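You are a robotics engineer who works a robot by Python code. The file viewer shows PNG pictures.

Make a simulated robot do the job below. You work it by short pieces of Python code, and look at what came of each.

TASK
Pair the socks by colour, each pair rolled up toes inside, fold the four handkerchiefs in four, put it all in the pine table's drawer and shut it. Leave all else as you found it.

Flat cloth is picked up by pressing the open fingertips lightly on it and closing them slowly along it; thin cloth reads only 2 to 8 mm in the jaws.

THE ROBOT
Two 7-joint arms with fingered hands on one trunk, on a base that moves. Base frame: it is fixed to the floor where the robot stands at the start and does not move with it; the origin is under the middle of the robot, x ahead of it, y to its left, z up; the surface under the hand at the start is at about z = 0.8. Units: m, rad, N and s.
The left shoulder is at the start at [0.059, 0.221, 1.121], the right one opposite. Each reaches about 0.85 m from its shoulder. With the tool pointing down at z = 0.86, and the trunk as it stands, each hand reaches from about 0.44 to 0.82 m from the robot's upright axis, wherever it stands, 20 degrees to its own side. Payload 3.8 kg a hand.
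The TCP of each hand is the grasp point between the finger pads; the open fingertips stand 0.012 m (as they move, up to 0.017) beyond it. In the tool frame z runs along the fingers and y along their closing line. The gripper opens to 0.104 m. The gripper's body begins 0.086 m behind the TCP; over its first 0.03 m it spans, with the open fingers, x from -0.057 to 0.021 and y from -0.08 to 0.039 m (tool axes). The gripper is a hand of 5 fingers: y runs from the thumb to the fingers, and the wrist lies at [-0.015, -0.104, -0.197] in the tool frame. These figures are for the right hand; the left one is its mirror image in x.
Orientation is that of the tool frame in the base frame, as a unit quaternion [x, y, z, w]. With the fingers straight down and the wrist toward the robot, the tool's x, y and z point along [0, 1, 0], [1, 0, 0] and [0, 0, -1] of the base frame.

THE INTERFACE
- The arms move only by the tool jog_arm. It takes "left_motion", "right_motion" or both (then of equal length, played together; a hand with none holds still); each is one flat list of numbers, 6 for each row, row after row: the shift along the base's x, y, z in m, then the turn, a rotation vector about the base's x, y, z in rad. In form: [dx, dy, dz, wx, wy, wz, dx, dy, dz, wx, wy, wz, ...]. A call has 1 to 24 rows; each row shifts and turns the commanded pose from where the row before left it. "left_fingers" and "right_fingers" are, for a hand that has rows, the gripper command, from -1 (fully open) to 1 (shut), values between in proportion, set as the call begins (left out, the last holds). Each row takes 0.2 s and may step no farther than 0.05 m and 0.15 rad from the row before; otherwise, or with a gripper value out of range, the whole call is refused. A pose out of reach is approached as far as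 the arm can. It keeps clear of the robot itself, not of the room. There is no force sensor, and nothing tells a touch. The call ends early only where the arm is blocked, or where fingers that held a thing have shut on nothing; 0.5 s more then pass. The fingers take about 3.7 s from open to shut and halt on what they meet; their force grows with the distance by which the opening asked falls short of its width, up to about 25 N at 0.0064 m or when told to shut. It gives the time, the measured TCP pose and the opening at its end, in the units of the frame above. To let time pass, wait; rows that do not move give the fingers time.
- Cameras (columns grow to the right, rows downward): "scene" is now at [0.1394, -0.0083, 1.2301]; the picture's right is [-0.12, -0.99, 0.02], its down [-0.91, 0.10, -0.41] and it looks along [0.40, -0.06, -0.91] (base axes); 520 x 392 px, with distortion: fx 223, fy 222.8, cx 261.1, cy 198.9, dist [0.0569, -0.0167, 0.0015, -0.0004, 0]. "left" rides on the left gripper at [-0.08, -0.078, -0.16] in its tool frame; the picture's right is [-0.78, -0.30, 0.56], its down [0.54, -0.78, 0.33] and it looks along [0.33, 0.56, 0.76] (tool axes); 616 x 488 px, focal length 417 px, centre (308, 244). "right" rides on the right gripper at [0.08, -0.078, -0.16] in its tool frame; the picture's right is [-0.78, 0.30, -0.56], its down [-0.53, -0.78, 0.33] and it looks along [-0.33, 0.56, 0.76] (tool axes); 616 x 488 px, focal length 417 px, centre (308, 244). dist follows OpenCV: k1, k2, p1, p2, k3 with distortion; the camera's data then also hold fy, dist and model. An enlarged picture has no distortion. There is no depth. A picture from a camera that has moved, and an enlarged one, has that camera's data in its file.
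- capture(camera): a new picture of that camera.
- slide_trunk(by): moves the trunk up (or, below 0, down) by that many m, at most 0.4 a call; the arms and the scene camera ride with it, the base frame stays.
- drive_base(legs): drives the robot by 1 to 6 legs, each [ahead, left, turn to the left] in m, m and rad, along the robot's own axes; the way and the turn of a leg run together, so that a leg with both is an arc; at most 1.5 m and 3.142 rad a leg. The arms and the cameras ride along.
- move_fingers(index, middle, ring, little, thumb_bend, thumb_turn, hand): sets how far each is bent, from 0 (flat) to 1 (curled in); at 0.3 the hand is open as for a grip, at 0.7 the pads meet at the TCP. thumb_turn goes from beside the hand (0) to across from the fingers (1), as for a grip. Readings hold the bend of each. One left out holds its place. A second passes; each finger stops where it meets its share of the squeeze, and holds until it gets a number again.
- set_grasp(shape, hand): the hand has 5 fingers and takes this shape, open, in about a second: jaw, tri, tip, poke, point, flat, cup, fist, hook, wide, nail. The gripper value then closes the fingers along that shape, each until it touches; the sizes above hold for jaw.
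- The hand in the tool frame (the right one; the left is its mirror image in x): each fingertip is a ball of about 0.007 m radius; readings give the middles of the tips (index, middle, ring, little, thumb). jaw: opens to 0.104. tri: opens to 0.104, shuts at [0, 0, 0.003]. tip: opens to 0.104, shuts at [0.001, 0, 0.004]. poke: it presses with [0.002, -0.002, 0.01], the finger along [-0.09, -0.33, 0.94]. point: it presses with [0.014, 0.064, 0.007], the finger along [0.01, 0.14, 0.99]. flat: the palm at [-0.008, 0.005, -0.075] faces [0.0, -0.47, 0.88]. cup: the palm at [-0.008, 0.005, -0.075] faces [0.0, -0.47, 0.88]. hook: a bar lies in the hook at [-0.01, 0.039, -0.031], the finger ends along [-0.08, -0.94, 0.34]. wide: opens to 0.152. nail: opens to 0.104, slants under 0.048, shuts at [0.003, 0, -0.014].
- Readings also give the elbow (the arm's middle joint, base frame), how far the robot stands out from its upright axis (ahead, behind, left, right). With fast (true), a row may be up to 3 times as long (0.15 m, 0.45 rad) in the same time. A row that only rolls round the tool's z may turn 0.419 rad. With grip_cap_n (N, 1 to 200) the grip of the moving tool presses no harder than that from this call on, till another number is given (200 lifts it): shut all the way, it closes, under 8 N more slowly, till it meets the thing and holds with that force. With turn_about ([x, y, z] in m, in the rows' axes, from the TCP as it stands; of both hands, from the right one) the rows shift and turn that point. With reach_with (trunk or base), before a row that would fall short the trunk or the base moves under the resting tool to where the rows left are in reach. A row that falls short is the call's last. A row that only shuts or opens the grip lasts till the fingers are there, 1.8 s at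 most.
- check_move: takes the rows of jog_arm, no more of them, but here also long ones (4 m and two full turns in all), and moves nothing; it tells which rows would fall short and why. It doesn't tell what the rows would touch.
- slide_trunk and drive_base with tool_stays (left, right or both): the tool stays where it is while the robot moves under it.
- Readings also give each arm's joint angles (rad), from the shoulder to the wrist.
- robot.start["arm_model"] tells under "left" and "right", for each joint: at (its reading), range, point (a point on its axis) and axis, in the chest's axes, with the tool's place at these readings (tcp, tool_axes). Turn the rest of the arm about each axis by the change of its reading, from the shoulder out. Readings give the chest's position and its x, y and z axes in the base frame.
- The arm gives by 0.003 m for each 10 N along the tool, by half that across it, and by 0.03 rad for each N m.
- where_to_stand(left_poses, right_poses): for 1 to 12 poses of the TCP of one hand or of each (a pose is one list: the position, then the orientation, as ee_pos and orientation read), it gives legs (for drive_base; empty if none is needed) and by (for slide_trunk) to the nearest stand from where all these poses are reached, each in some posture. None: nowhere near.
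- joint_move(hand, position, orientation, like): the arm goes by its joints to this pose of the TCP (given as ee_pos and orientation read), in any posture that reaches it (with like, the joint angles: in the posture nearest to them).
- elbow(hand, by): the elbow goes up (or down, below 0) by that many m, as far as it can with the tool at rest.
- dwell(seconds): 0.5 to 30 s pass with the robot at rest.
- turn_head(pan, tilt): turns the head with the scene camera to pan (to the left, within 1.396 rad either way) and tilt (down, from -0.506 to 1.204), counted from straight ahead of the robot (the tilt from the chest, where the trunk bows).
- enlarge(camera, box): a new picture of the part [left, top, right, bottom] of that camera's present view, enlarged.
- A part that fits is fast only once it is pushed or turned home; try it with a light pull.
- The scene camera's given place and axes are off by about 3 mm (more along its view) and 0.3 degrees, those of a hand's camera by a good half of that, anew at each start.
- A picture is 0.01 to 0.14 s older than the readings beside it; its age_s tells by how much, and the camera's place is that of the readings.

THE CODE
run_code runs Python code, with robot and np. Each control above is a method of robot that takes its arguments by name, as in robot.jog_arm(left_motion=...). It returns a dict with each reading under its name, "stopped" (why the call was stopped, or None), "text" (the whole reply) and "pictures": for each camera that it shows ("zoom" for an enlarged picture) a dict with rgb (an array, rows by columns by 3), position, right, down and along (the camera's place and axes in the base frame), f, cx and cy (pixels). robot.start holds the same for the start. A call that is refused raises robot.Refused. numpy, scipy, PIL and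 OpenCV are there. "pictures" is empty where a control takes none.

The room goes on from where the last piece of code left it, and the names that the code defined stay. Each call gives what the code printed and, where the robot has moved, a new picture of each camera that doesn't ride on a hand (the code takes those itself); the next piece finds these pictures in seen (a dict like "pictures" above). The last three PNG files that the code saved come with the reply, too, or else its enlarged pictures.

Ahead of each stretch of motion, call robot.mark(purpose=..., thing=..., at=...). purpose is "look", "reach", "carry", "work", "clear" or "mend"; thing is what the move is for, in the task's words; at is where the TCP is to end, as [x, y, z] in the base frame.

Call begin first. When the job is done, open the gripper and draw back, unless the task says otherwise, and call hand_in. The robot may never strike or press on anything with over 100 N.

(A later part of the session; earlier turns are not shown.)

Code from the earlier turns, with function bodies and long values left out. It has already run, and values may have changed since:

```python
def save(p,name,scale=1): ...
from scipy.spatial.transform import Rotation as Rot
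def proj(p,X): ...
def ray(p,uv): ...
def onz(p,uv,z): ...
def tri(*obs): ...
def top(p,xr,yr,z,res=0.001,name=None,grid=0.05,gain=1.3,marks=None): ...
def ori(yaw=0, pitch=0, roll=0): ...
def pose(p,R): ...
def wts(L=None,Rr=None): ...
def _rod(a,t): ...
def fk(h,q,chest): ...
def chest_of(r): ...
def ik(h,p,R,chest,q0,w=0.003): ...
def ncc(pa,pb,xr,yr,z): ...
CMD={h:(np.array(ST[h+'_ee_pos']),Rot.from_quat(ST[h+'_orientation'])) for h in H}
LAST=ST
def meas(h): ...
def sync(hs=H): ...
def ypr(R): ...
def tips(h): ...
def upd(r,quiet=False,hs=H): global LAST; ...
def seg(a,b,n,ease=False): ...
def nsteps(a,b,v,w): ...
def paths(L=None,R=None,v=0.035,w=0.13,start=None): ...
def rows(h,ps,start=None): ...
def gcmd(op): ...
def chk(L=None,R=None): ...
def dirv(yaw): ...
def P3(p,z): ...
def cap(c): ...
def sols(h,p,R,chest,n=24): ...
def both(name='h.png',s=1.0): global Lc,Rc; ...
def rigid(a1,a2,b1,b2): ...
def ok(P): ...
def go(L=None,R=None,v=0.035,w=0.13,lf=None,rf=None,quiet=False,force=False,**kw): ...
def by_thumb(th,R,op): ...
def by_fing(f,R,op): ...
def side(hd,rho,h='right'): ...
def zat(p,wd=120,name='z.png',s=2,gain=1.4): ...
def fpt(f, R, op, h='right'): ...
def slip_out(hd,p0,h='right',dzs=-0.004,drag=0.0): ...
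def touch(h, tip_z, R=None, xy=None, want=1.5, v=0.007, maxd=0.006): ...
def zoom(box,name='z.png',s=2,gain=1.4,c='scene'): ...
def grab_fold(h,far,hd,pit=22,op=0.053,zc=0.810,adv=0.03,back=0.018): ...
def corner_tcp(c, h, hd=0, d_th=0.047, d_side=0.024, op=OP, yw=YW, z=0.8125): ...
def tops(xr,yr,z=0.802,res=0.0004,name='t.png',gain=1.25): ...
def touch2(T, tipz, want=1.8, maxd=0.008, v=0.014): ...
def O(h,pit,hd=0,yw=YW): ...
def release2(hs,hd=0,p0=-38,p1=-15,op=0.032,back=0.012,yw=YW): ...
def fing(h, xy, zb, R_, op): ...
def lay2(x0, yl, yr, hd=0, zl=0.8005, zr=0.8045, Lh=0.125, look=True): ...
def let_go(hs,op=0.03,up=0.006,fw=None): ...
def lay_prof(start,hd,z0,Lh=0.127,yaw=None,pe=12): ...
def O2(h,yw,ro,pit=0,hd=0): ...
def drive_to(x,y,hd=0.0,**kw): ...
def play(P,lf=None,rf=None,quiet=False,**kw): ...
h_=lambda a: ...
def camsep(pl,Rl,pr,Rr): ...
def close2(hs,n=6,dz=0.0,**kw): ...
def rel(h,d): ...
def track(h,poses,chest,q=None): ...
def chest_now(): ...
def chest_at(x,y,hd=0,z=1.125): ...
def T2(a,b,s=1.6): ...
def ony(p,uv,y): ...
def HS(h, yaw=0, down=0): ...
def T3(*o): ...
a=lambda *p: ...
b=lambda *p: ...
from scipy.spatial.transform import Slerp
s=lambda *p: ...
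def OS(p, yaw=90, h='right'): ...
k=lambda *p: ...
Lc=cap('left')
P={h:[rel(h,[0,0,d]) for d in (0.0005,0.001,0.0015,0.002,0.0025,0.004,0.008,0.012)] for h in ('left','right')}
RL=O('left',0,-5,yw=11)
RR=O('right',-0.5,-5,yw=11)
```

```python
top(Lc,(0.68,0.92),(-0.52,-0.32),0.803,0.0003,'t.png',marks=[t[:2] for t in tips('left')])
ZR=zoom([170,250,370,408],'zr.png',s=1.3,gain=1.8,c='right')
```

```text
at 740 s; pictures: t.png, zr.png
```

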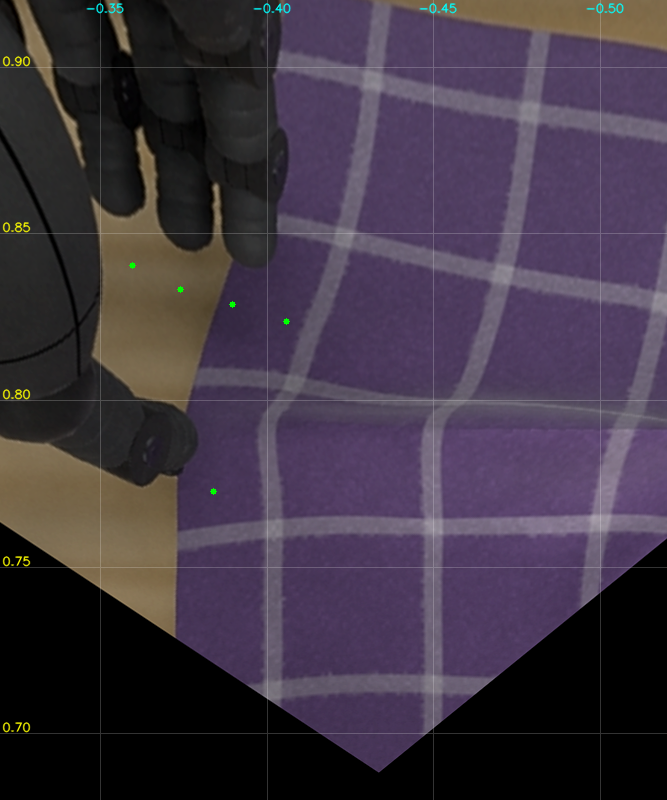

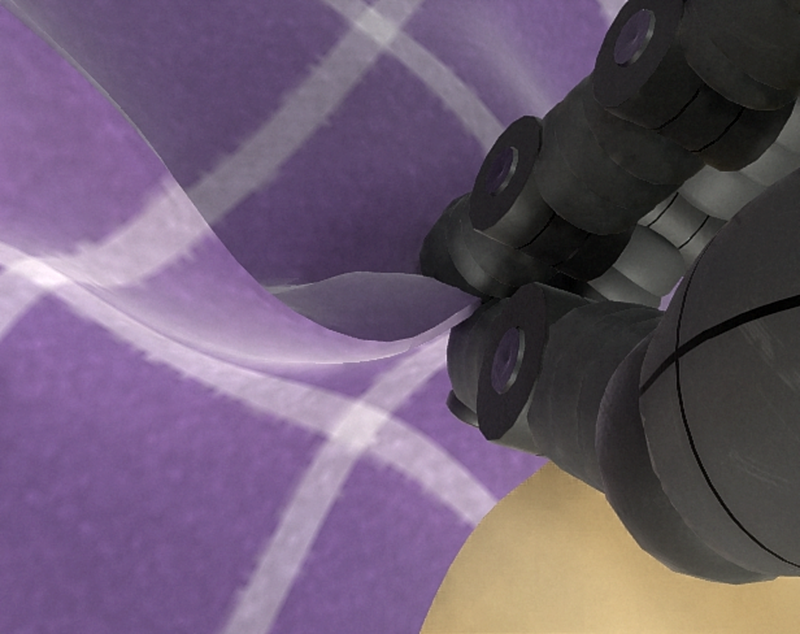

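```python
RL=ori(-16,0.5); pl=(0.804,-0.400)
print(camsep((*pl,0.81),RL,*CMD['right']),camsep((*pl,0.838),RL,*CMD['right']))
robot.mark(purpose='reach',thing='purple handkerchief',at=[0.804,-0.40,0.811])
touch2({'left':(pl,RL)},{'left':0.799},want=2.4)
close2(['left'],9,quiet=True)
go(L=[rel('left',[0,0,0.022])],v=0.01)
print(LAST['left_bend'])
both('h.png'); Z=zat((0.78,-0.48,0.81),120,'z.png',s=1.8,gain=1.6)
```

```text
0.057471300762962696 0.051294623112100805
left give 2.5 cmd z 0.8103 tipz [0.8014 0.8015 0.8053 0.8183 0.8038]
L [ 0.8042 -0.3993  0.8335] ypr [-16.3   0.8   0. ] err mm [0.2 0.7 1.2] op 0.0 tipz [0.8229 0.8242 0.8265 0.8379 0.8263]
t 745.9 base [0.1071, -0.6118, -0.007] chest [0.1281, -0.6122, 1.1251]
[0.7, 0.72, 0.71, 0.71, 0.7, 1.0]
at 746 s; pictures: scene, h.png, z.png
```

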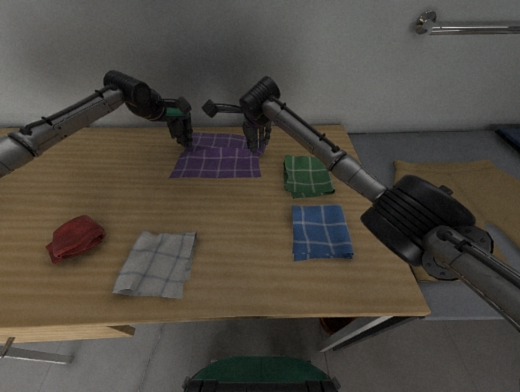

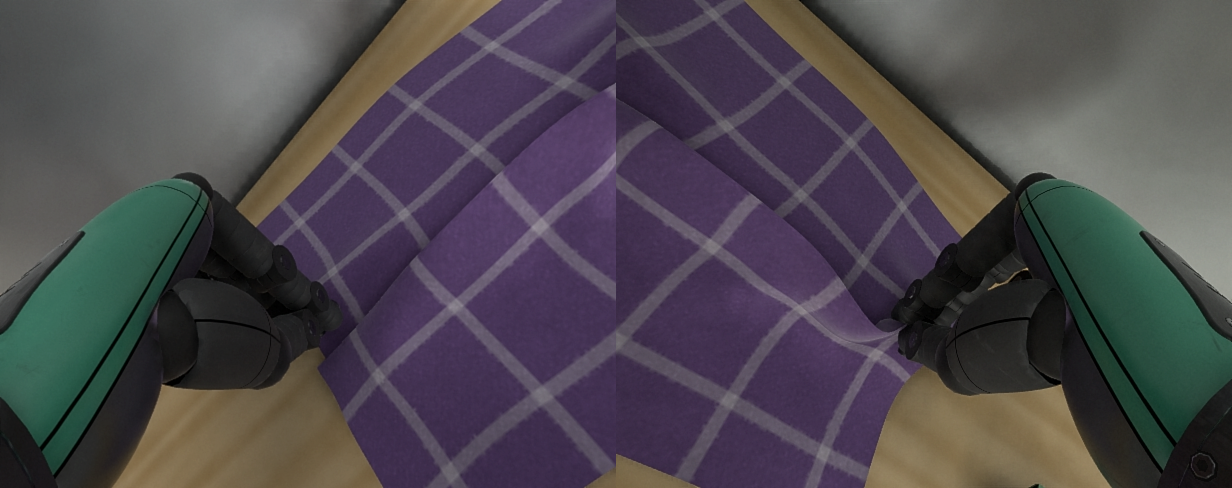

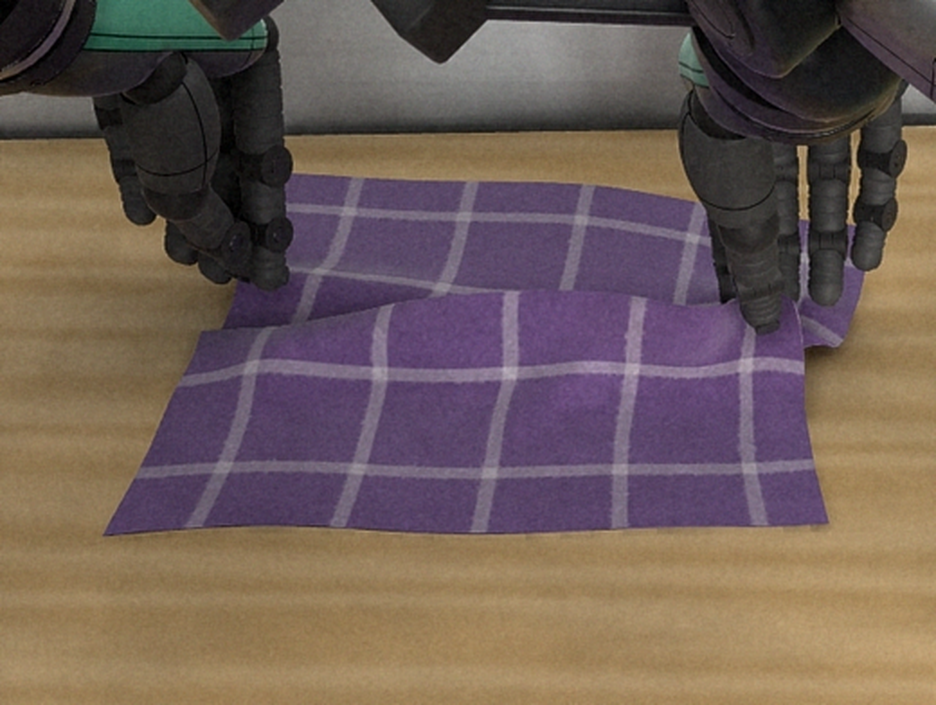

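```python
robot.mark(purpose='mend',thing='purple handkerchief',at=[0.79,-0.575,0.885])
RL=ori(-8,0)
go(L=[((0.79,-0.39,0.86),RL)],R=[((0.785,-0.575,0.885),O('right',0,-3,yw=11))],v=0.008,lf=gcmd(0.052))
both('h.png'); Z=zat((0.78,-0.48,0.82),120,'z.png',s=1.8,gain=1.6)
top(Lc,(0.68,0.92),(-0.54,-0.34),0.803,0.0003,'t.png',marks=[t[:2] for t in tips('left')])
```

```text
L [ 0.7903 -0.3889  0.8605] ypr [-8.   0.2 -0. ] err mm [0.3 1.1 0.5] op 0.0525 tipz [0.8502 0.8491 0.8531 0.8659 0.8505]
R [ 0.7855 -0.5758  0.8846] ypr [ 7.9 -0.2 -0.3] err mm [ 0.5 -0.8 -0.4] op 0.0 tipz [0.8738 0.872  0.8774 0.8893 0.8737]
t 748.1 base [0.1071, -0.6118, -0.007] chest [0.1279, -0.6121, 1.1257]
at 748 s; pictures: scene, h.png, z.png, t.png
```

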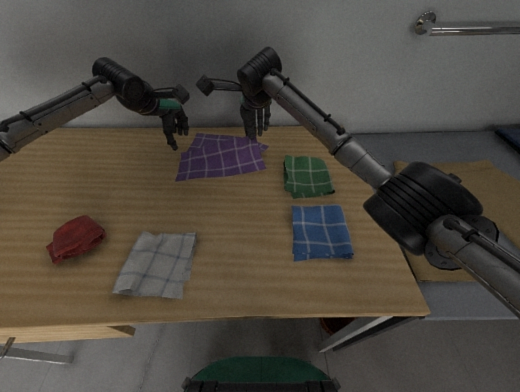

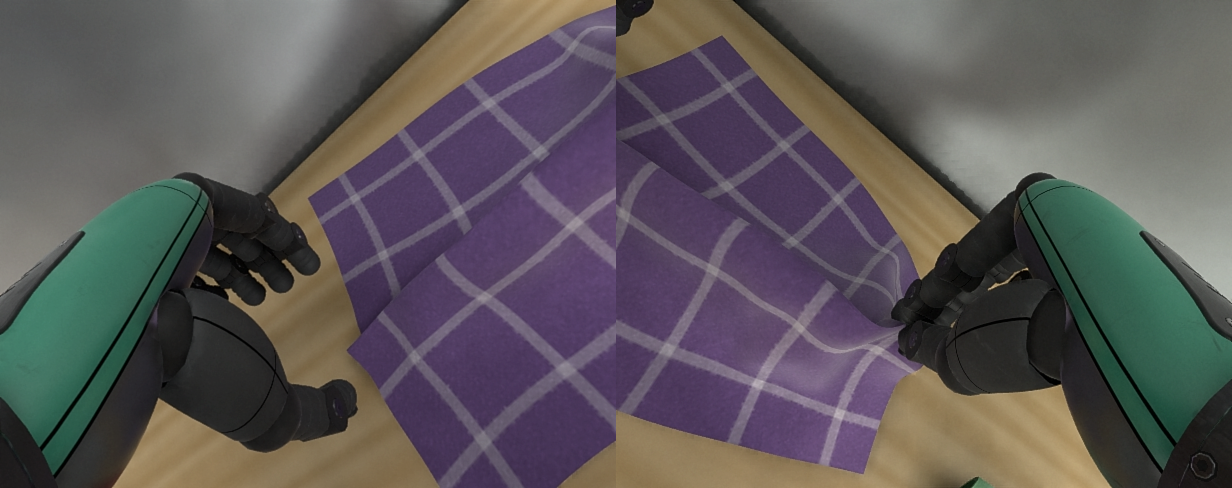

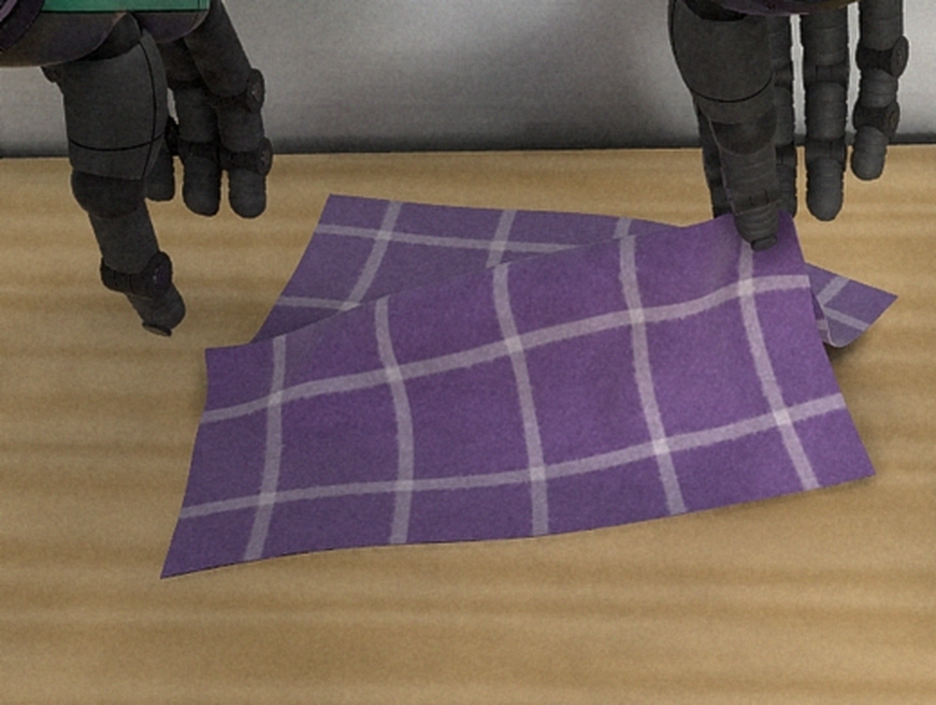

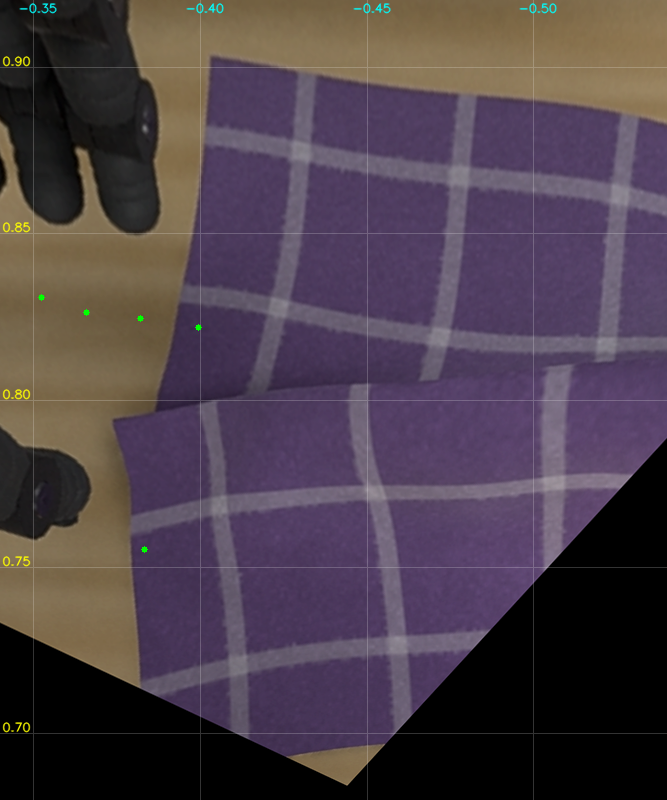

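```python
RL=ori(-12,-1); pl=(0.7935,-0.408)
print(camsep((*pl,0.81),RL,*CMD['right']),camsep((*pl,0.845),RL,*CMD['right']))
go(L=[((*pl,0.845),RL)],v=0.008,lf=gcmd(0.037),quiet=True)
touch2({'left':(pl,RL)},{'left':0.7995},want=1.8)
zoom([230,220,480,418],'zl0.png',s=1.2,gain=1.7,c='left')
close2(['left'],8,quiet=True)
print(LAST['left_bend'])
zoom([230,220,480,418],'zl.png',s=1.2,gain=1.7,c='left'); Z=zat((0.78,-0.48,0.81),120,'z.png',s=1.8,gain=1.6)
```

```text
0.08496138234495963 0.0556456695221689
left give 2.7 cmd z 0.8099 tipz [0.8021 0.8021 0.8056 0.817  0.8024]
[0.71, 0.7, 0.72, 0.72, 0.7, 1.0]
at 754 s; pictures: scene, zl0.png, zl.png, z.png
```

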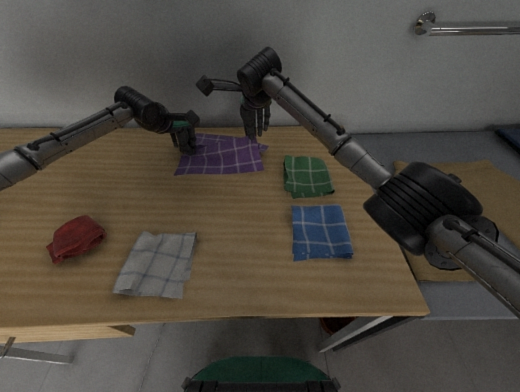

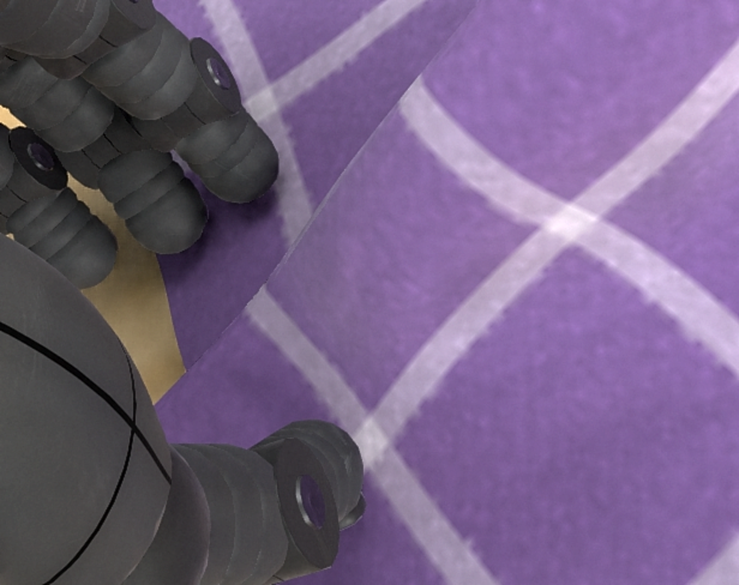

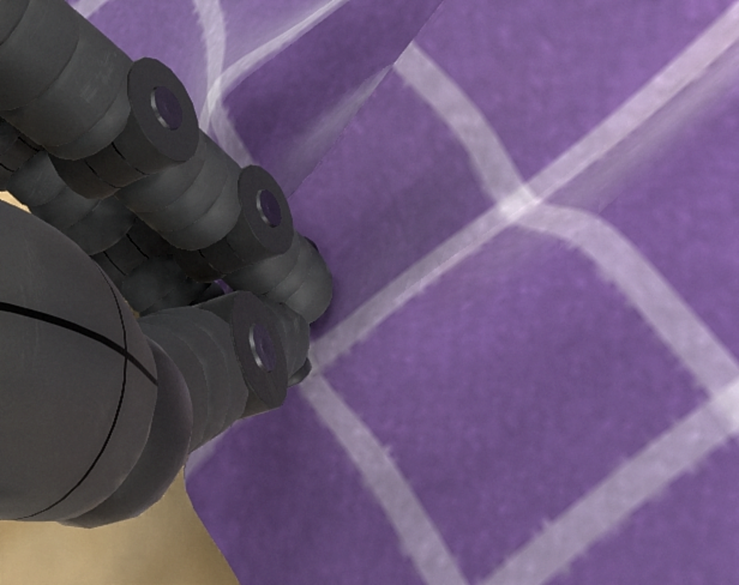

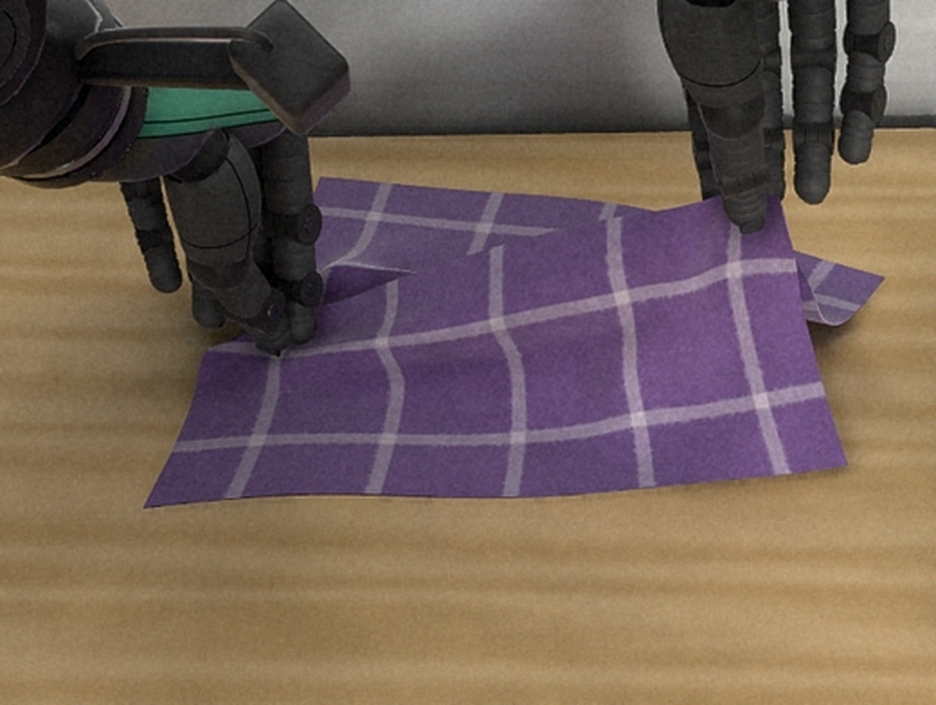

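```python
print(LAST['left_joint angles'])
track('left',[((0.76,-0.40,0.88),HS('left',-90,50)),((0.72,-0.44,0.90),HS('left',-90,15)),((0.72,-0.52,0.89),HS('left',-80,15))],chest_now())
robot.mark(purpose='mend',thing='purple handkerchief',at=[0.72,-0.55,1.09])
play({'left':[rel('left',[0,0,d]) for d in (0.002,0.006,0.012,0.025)]},lf=gcmd(0.032),quiet=True)
go(L=[((0.765,-0.385,0.875),O2('left',8,30)),((0.725,-0.40,0.90),HS('left',-88,20))],R=[((0.755,-0.555,0.99),O('right',0,0,yw=6)),((0.72,-0.55,1.09),O('right',0,0,yw=4))],v=0.022,w=0.14)
r=robot.dwell(seconds=0.6); upd(r,True)
both('h.png'); Z=zat((0.72,-0.53,0.95),150,'z.png',s=2,gain=1.6)
```

```text
[1.333, 0.693, -1.239, 1.265, 1.011, -0.911, 0.41]
[ 0.76 -0.4   0.88] [ 1.11  0.92 -0.93  1.39  1.59 -0.78  0.43] err 0.0001 elbow [ 0.338 -0.175  1.018]
[ 0.72 -0.44  0.9 ] [ 0.66  0.81 -0.48  1.44  2.1  -0.71  0.15] err 0.0001 elbow [ 0.291 -0.191  0.943]
[ 0.72 -0.52  0.89] [ 0.61  0.75 -0.61  1.67  1.54 -0.35  0.71] err 0.0003 elbow [ 0.286 -0.205  0.926]
L [ 0.7245 -0.3993  0.9017] ypr [  1.8   0.  -70.1] err mm [-0.5  0.7  1.7] op 0.0322 tipz [0.8991 0.8825 0.8678 0.8582 0.8939]
R [ 0.7203 -0.5507  1.0902] ypr [ 4.1 -0.2 -0.3] err mm [ 0.3 -0.7  0.2] op 0.0 tipz [1.0794 1.0776 1.0831 1.0949 1.0793]
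t 757.6 base [0.1071, -0.6118, -0.007] chest [0.1278, -0.6118, 1.125]
at 759 s; pictures: scene, h.png, z.png
```

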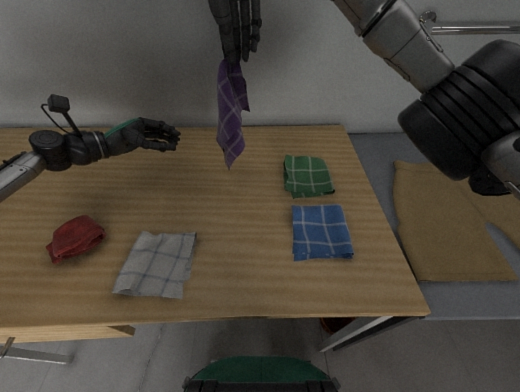

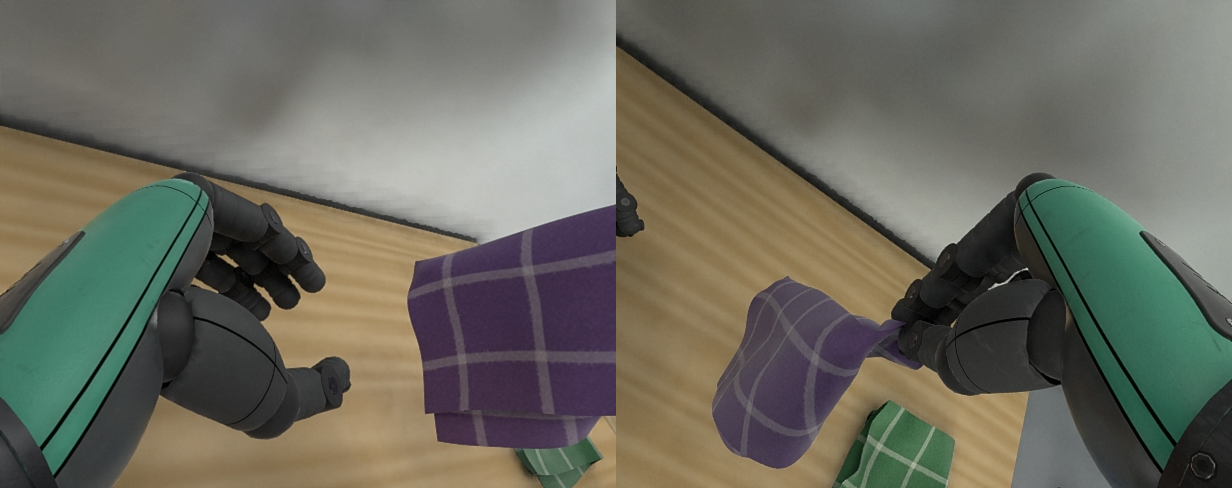

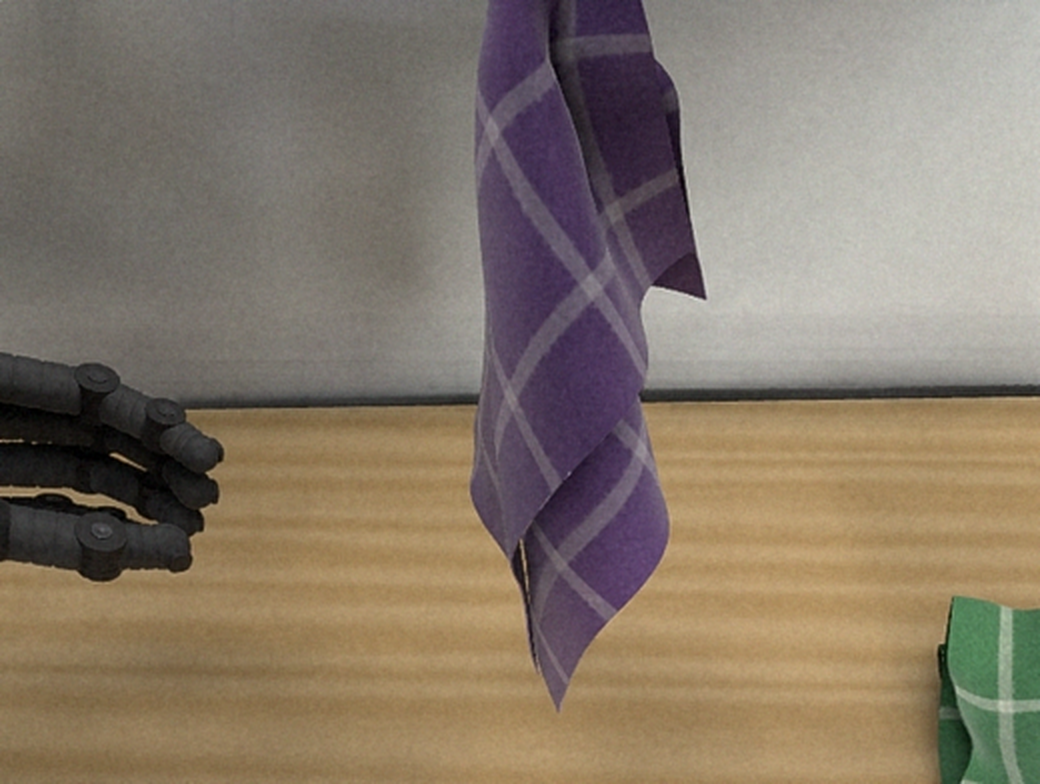

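```python
go(R=[((0.72,-0.545,1.095),ori(78,0))],v=0.02,w=0.11)
r=robot.dwell(seconds=0.8); upd(r,True)
both('h.png'); Z=zat((0.72,-0.53,0.95),150,'z.png',s=2,gain=1.6)
```

```text
R [ 0.7206 -0.5453  1.095 ] ypr [78.  -0.2  0.3] err mm [ 0.6 -0.3  0. ] op 0.0 tipz [1.085  1.0825 1.0876 1.0993 1.0847]
t 763.1 base [0.1071, -0.6118, -0.007] chest [0.1283, -0.612, 1.1245]
at 765 s; pictures: scene, h.png, z.png
```

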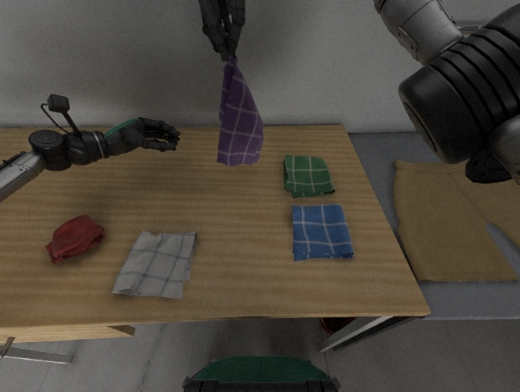

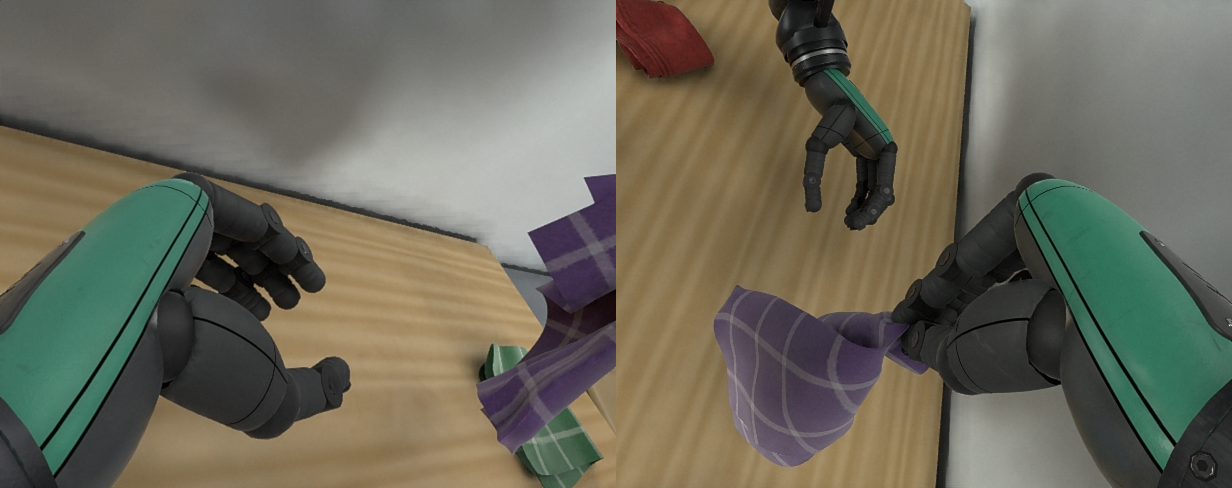

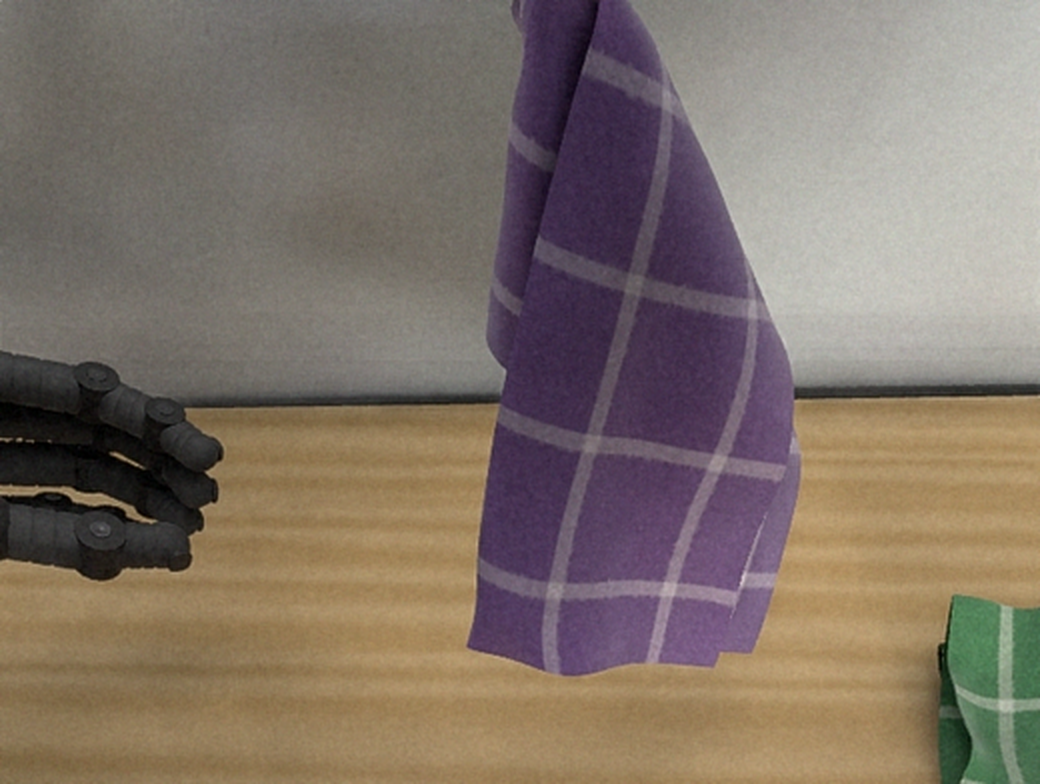

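```python
ZL=zoom([440,280,616,420+20],'zl.png',s=1.5,gain=1.7,c='left')
Z=zat((0.70,-0.53,0.89),70,'z.png',s=1.6,gain=1.7)
ZR=zoom([70,260,310,450+20],'zr.png',s=1.5,gain=1.6,c='right'); print(ZL['rgb'].shape,ZR['rgb'].shape)
```

```text
(488, 616, 3) (488, 616, 3)
at 765 s; pictures: zl.png, z.png, zr.png
```

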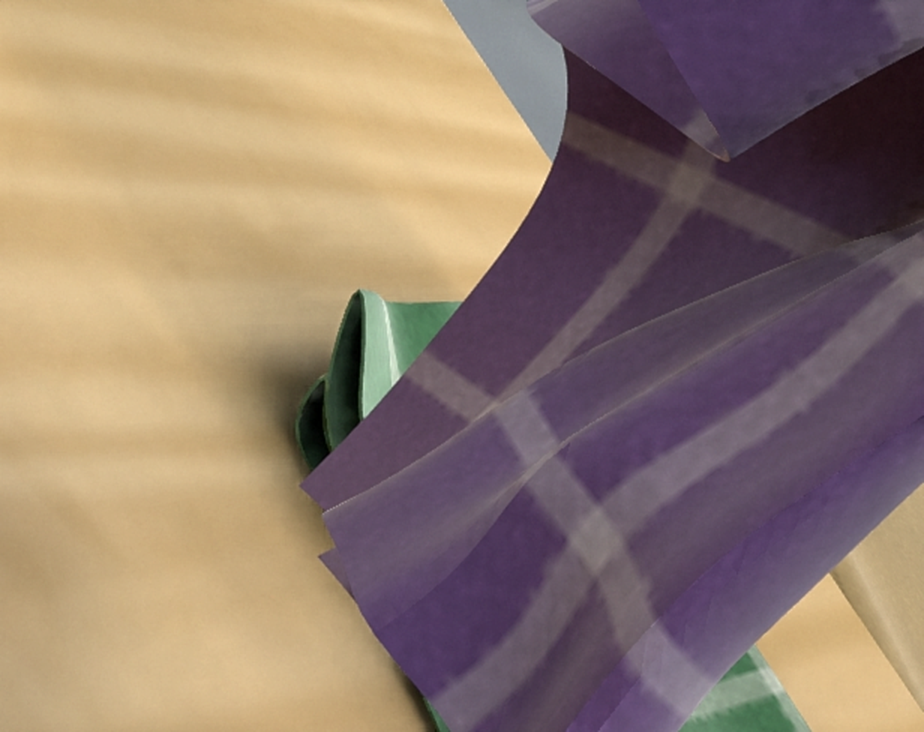

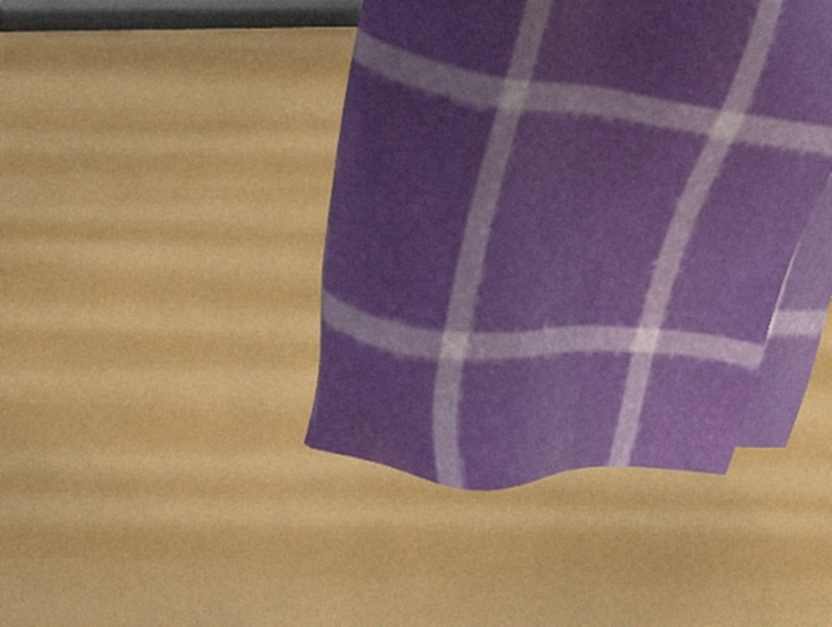

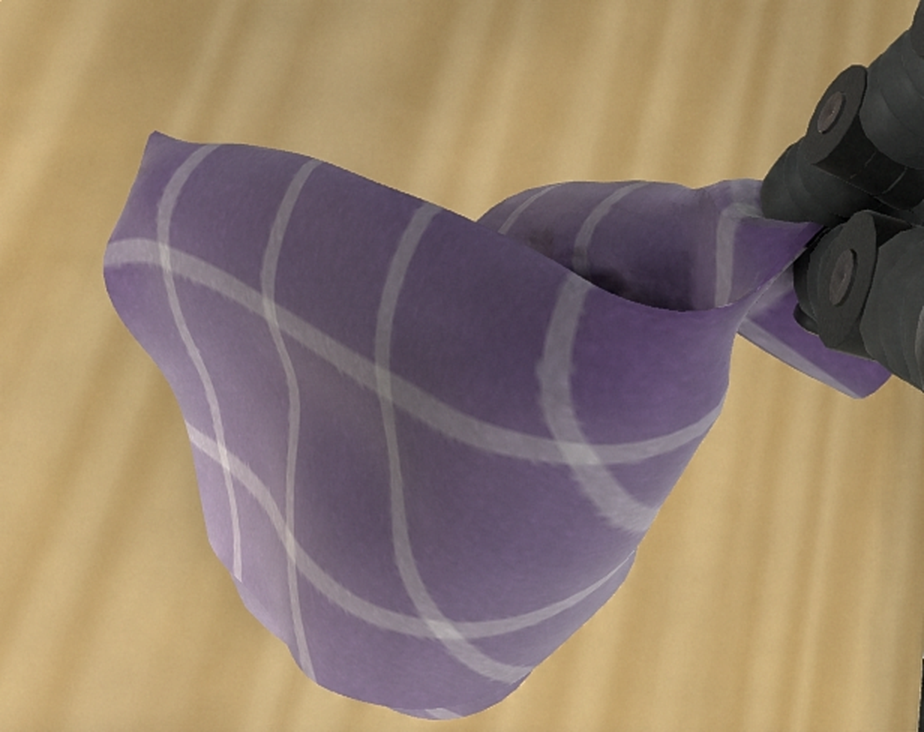

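```python
m=lambda *p:np.array(p)/1.5
print('fold end',T3((Z,a(305,443)),(ZR,m(155,131))),T3((Z,a(305,443)),(ZL,m(322,512))))
print('c(2,1)',T3((Z,a(454,346)),(ZR,m(167,257))),T3((Z,a(454,346)),(ZL,m(592,540))))
print('fold s1',T3((Z,a(323,303)),(ZR,m(207,146))),T3((Z,a(323,303)),(ZL,m(510,398))))
print('fold s2',T3((Z,a(356,45)),(ZR,m(312,162))))
print('c(1,1)',T3((Z,a(648,340)),(ZR,m(226,461))))
print(T3((Z,a(305,443)),(ZR,m(155,131)),(ZL,m(322,512))))
```

```text
fold end (array([ 0.6528, -0.5098,  0.8995]), array([0.0038, 0.0038])) (array([ 0.6798, -0.5113,  0.8882]), array([0.0107, 0.0107]))
c(2,1) (array([ 0.6628, -0.5391,  0.9146]), array([0.0039, 0.0039])) (array([ 0.6733, -0.5423,  0.9089]), array([0.0031, 0.0031]))
fold s1 (array([ 0.6615, -0.5168,  0.9262]), array([0.0033, 0.0033])) (array([ 0.6845, -0.5174,  0.9166]), array([0.0079, 0.0079]))
fold s2 (array([ 0.6749, -0.5275,  0.9725]), array([0.0038, 0.0038]))
c(1,1) (array([ 0.6914, -0.5737,  0.8917]), array([0.0039, 0.0039]))
(array([ 0.6676, -0.5074,  0.894 ]), array([0.0073, 0.0147, 0.019 ]))
at 765 s; pictures: none, as the robot has not moved
```

```python
print(T3((Z,a(305,443)),(ZL,m(378,637))),T3((Z,a(323,303)),(ZL,m(545,458))),T3((ZR,m(155,131)),(ZL,m(378,637))),T3((ZR,m(167,257)),(ZL,m(592,540))))
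```

```text
(array([ 0.6684, -0.512 ,  0.8912]), array([0.0052, 0.0052])) (array([ 0.6787, -0.518 ,  0.9182]), array([0.0055, 0.0055])) (array([ 0.6619, -0.505 ,  0.8992]), array([0.009, 0.009])) (array([ 0.6686, -0.5346,  0.9145]), array([0.0057, 0.0057]))
at 765 s; pictures: none, as the robot has not moved
```

```python
RLh=HS('left',-88,17); tg=np.array([0.670,-0.532,0.918]); zd=RLh.apply([0,0,1])
robot.mark(purpose='reach',thing='purple handkerchief',at=[float(x) for x in tg])
go(L=[(tg-0.045*zd,RLh)],v=0.025,lf=gcmd(0.034))
ZL=zoom([230,220,480,418],'zl.png',s=1.5,gain=1.7,c='left'); ZR=zoom([40,200,290,398],'zr.png',s=1.5,gain=1.5,c='right'); Z=zat((0.67,-0.51,0.91),70,'z.png',s=1.6,gain=1.7)
```

```text
L [ 0.6683 -0.488   0.9323] ypr [  2.   -0.3 -73.3] err mm [-0.2  1.   1.1] op 0.0342 tipz [0.93   0.9135 0.8989 0.8875 0.9245]
t 766.1 base [0.1071, -0.6118, -0.007] chest [0.1281, -0.6123, 1.1245]
at 767 s; pictures: scene, zl.png, zr.png, z.png
```

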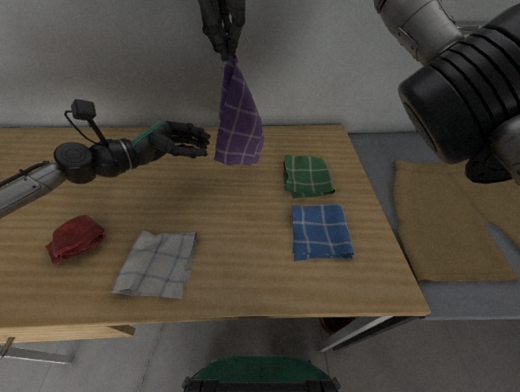

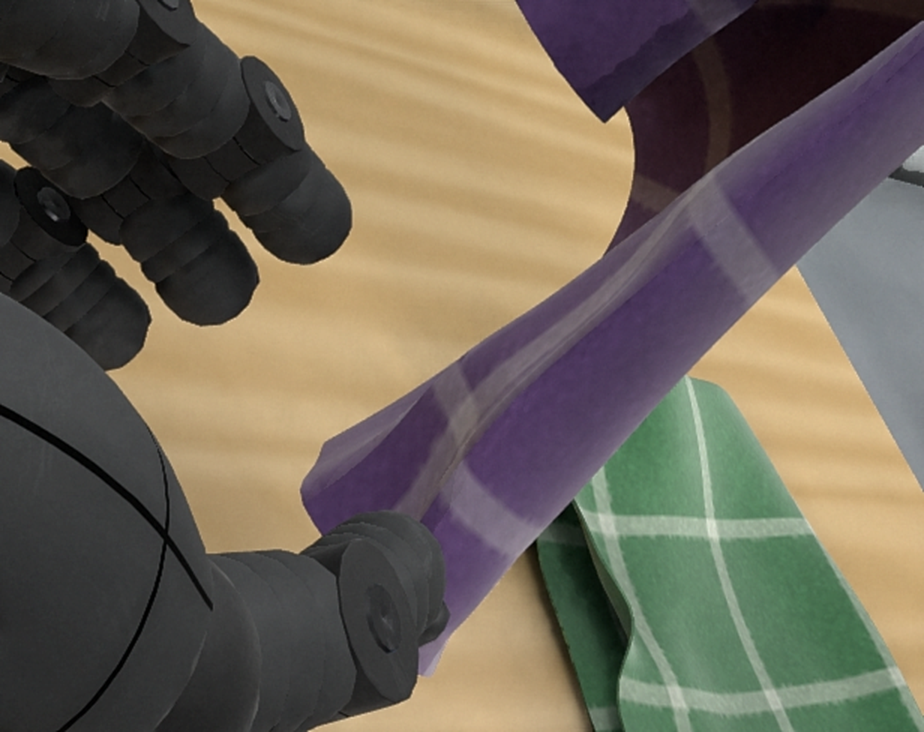

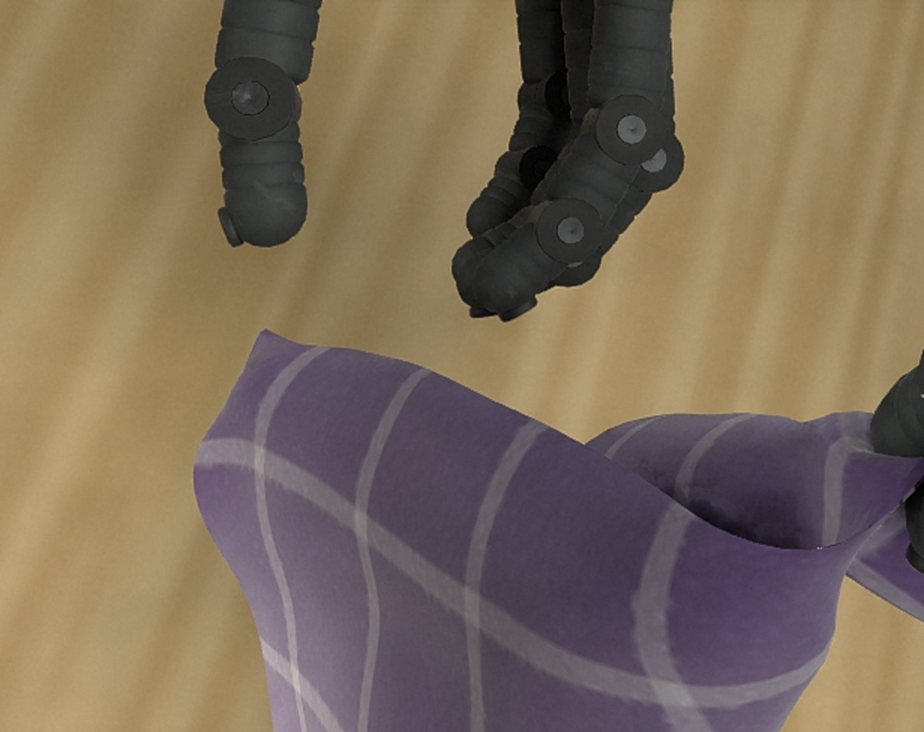

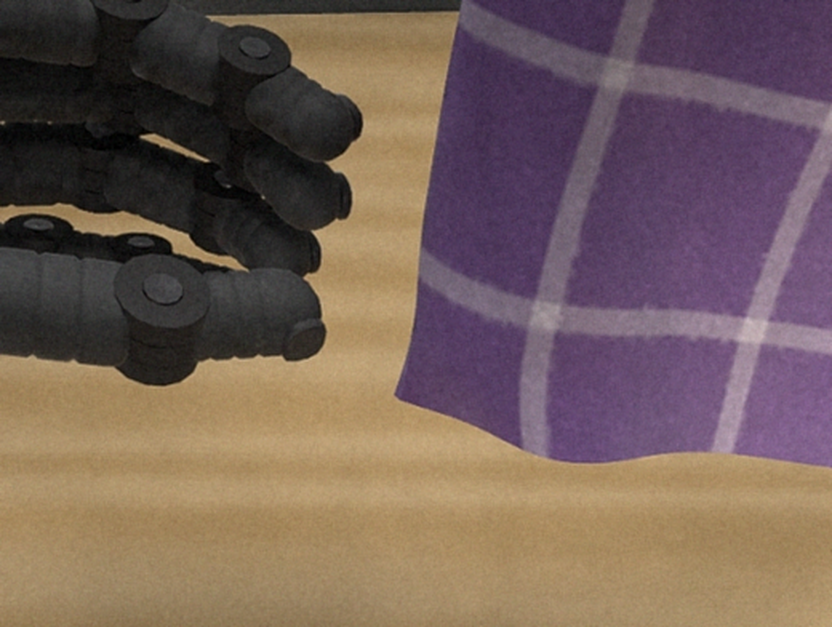

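```python
tl=tips('left'); print(np.round(tl,4))
print('thumb',np.round(onz(ZR,m(265,205),tl[4,2]),4),'index',np.round(onz(ZR,m(497,275),tl[0,2]),4))
print('thumb tri',T3((ZR,m(265,205)),(Z,a(283,308))))
print('fold s1',T3((Z,a(420,262)),(ZR,m(315,348))),'c21',T3((Z,a(545,315)),(ZR,m(261,460))),'end',T3((Z,a(396,397)),(ZR,m(265,330))))
print('fold s1 L',T3((Z,a(420,262)),(ZL,m(452,468))))
```

```text
[[ 0.6929 -0.4926  0.937 ]
 [ 0.6922 -0.4873  0.9205]
 [ 0.6935 -0.4789  0.9059]
 [ 0.6933 -0.4629  0.8945]
 [ 0.6431 -0.4922  0.9315]]
thumb [ 0.6462 -0.4821  0.9315] index [ 0.6934 -0.4825  0.937 ]
thumb tri (array([ 0.6459, -0.488 ,  0.9345]), array([0.0044, 0.0044]))
fold s1 (array([ 0.6646, -0.5105,  0.9294]), array([0.0036, 0.0036])) c21 (array([ 0.6636, -0.5322,  0.9173]), array([0.0039, 0.0039])) end (array([ 0.657 , -0.5023,  0.903 ]), array([0.0039, 0.0039]))
fold s1 L (array([ 0.6606, -0.5139,  0.9286]), array([0.0025, 0.0025]))
at 767 s; pictures: none, as the robot has not moved
```

```python
tg=np.array([0.664,-0.529,0.919])
go(L=[(tg-0.028*zd,RLh),(tg,RLh)],v=0.014,quiet=True)
ZL=zoom([230,220,480,418],'zl0.png',s=1.2,gain=1.7,c='left'); ZR=zoom([40,200,290,398],'zr.png',s=1.2,gain=1.5,c='right')
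```

```text
at 769 s; pictures: scene, zl0.png, zr.png
```

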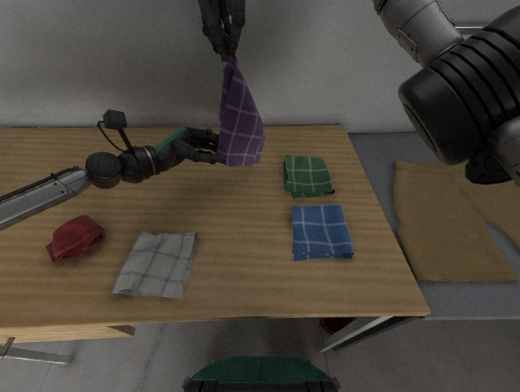

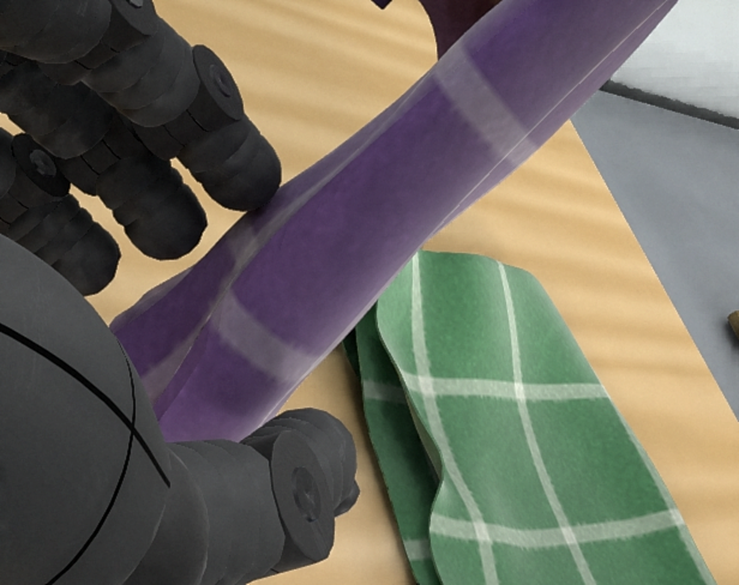

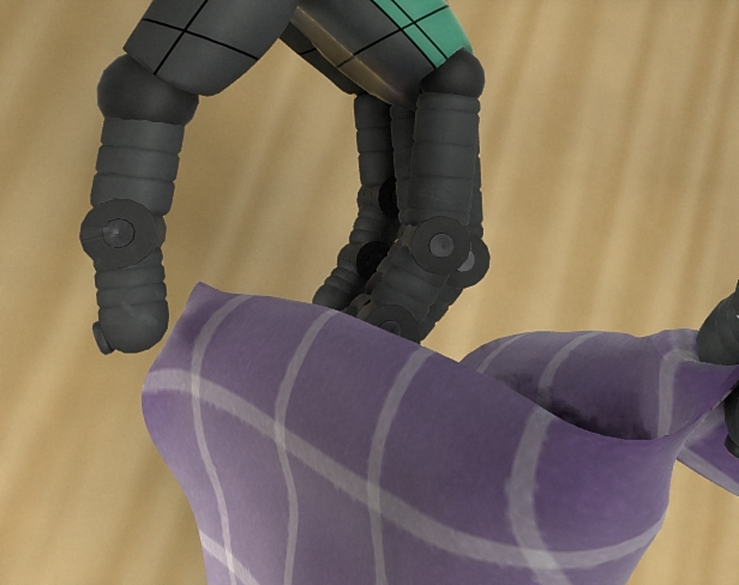

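```python
close2(['left'],7,quiet=True)
print(LAST['left_opening'],LAST['left_bend'])
RLv=O('left',0,0,yw=9); sl=Slerp([0,1],Rot.concatenate([RLh,RLv]))
Lp=[((0.655,-0.505,0.93),sl(0.35)),((0.64,-0.50,0.955),sl(0.7)),((0.62,-0.515,0.985),sl(1.0))]
Rp=[((0.69,-0.60,1.08),ori(52)),((0.65,-0.665,1.03),ori(28)),((0.62,-0.698,0.989),ori(9))]
for l,r in zip(Lp,Rp): print(round(np.linalg.norm(np.array(l[0])-r[0]),3),round(camsep(l[0],l[1],r[0],r[1]),3))
robot.mark(purpose='work',thing='purple handkerchief',at=[0.62,-0.515,0.985])
go(L=Lp,R=Rp,v=0.025,w=0.13)
both('h.png'); Z=zat((0.62,-0.61,0.92),170,'z.png',s=1.8,gain=1.5)
```

```text
0.0 [0.7, 0.71, 0.72, 0.72, 0.7, 1.0]
0.181 0.226
0.182 0.139
0.183 0.05
L [ 0.6196 -0.5148  0.9856] ypr [-9.2  0.3 -0. ] err mm [-0.4  0.2  0.6] op 0.0 tipz [0.9759 0.9744 0.9785 0.9907 0.9747]
R [ 0.6202 -0.6992  0.989 ] ypr [ 8.9 -0.3  0.2] err mm [ 0.2 -1.2  0. ] op 0.0 tipz [0.979  0.9765 0.9816 0.9933 0.9787]
t 775.0 base [0.1071, -0.6118, -0.007] chest [0.1277, -0.6129, 1.1259]
at 776 s; pictures: scene, h.png, z.png
```

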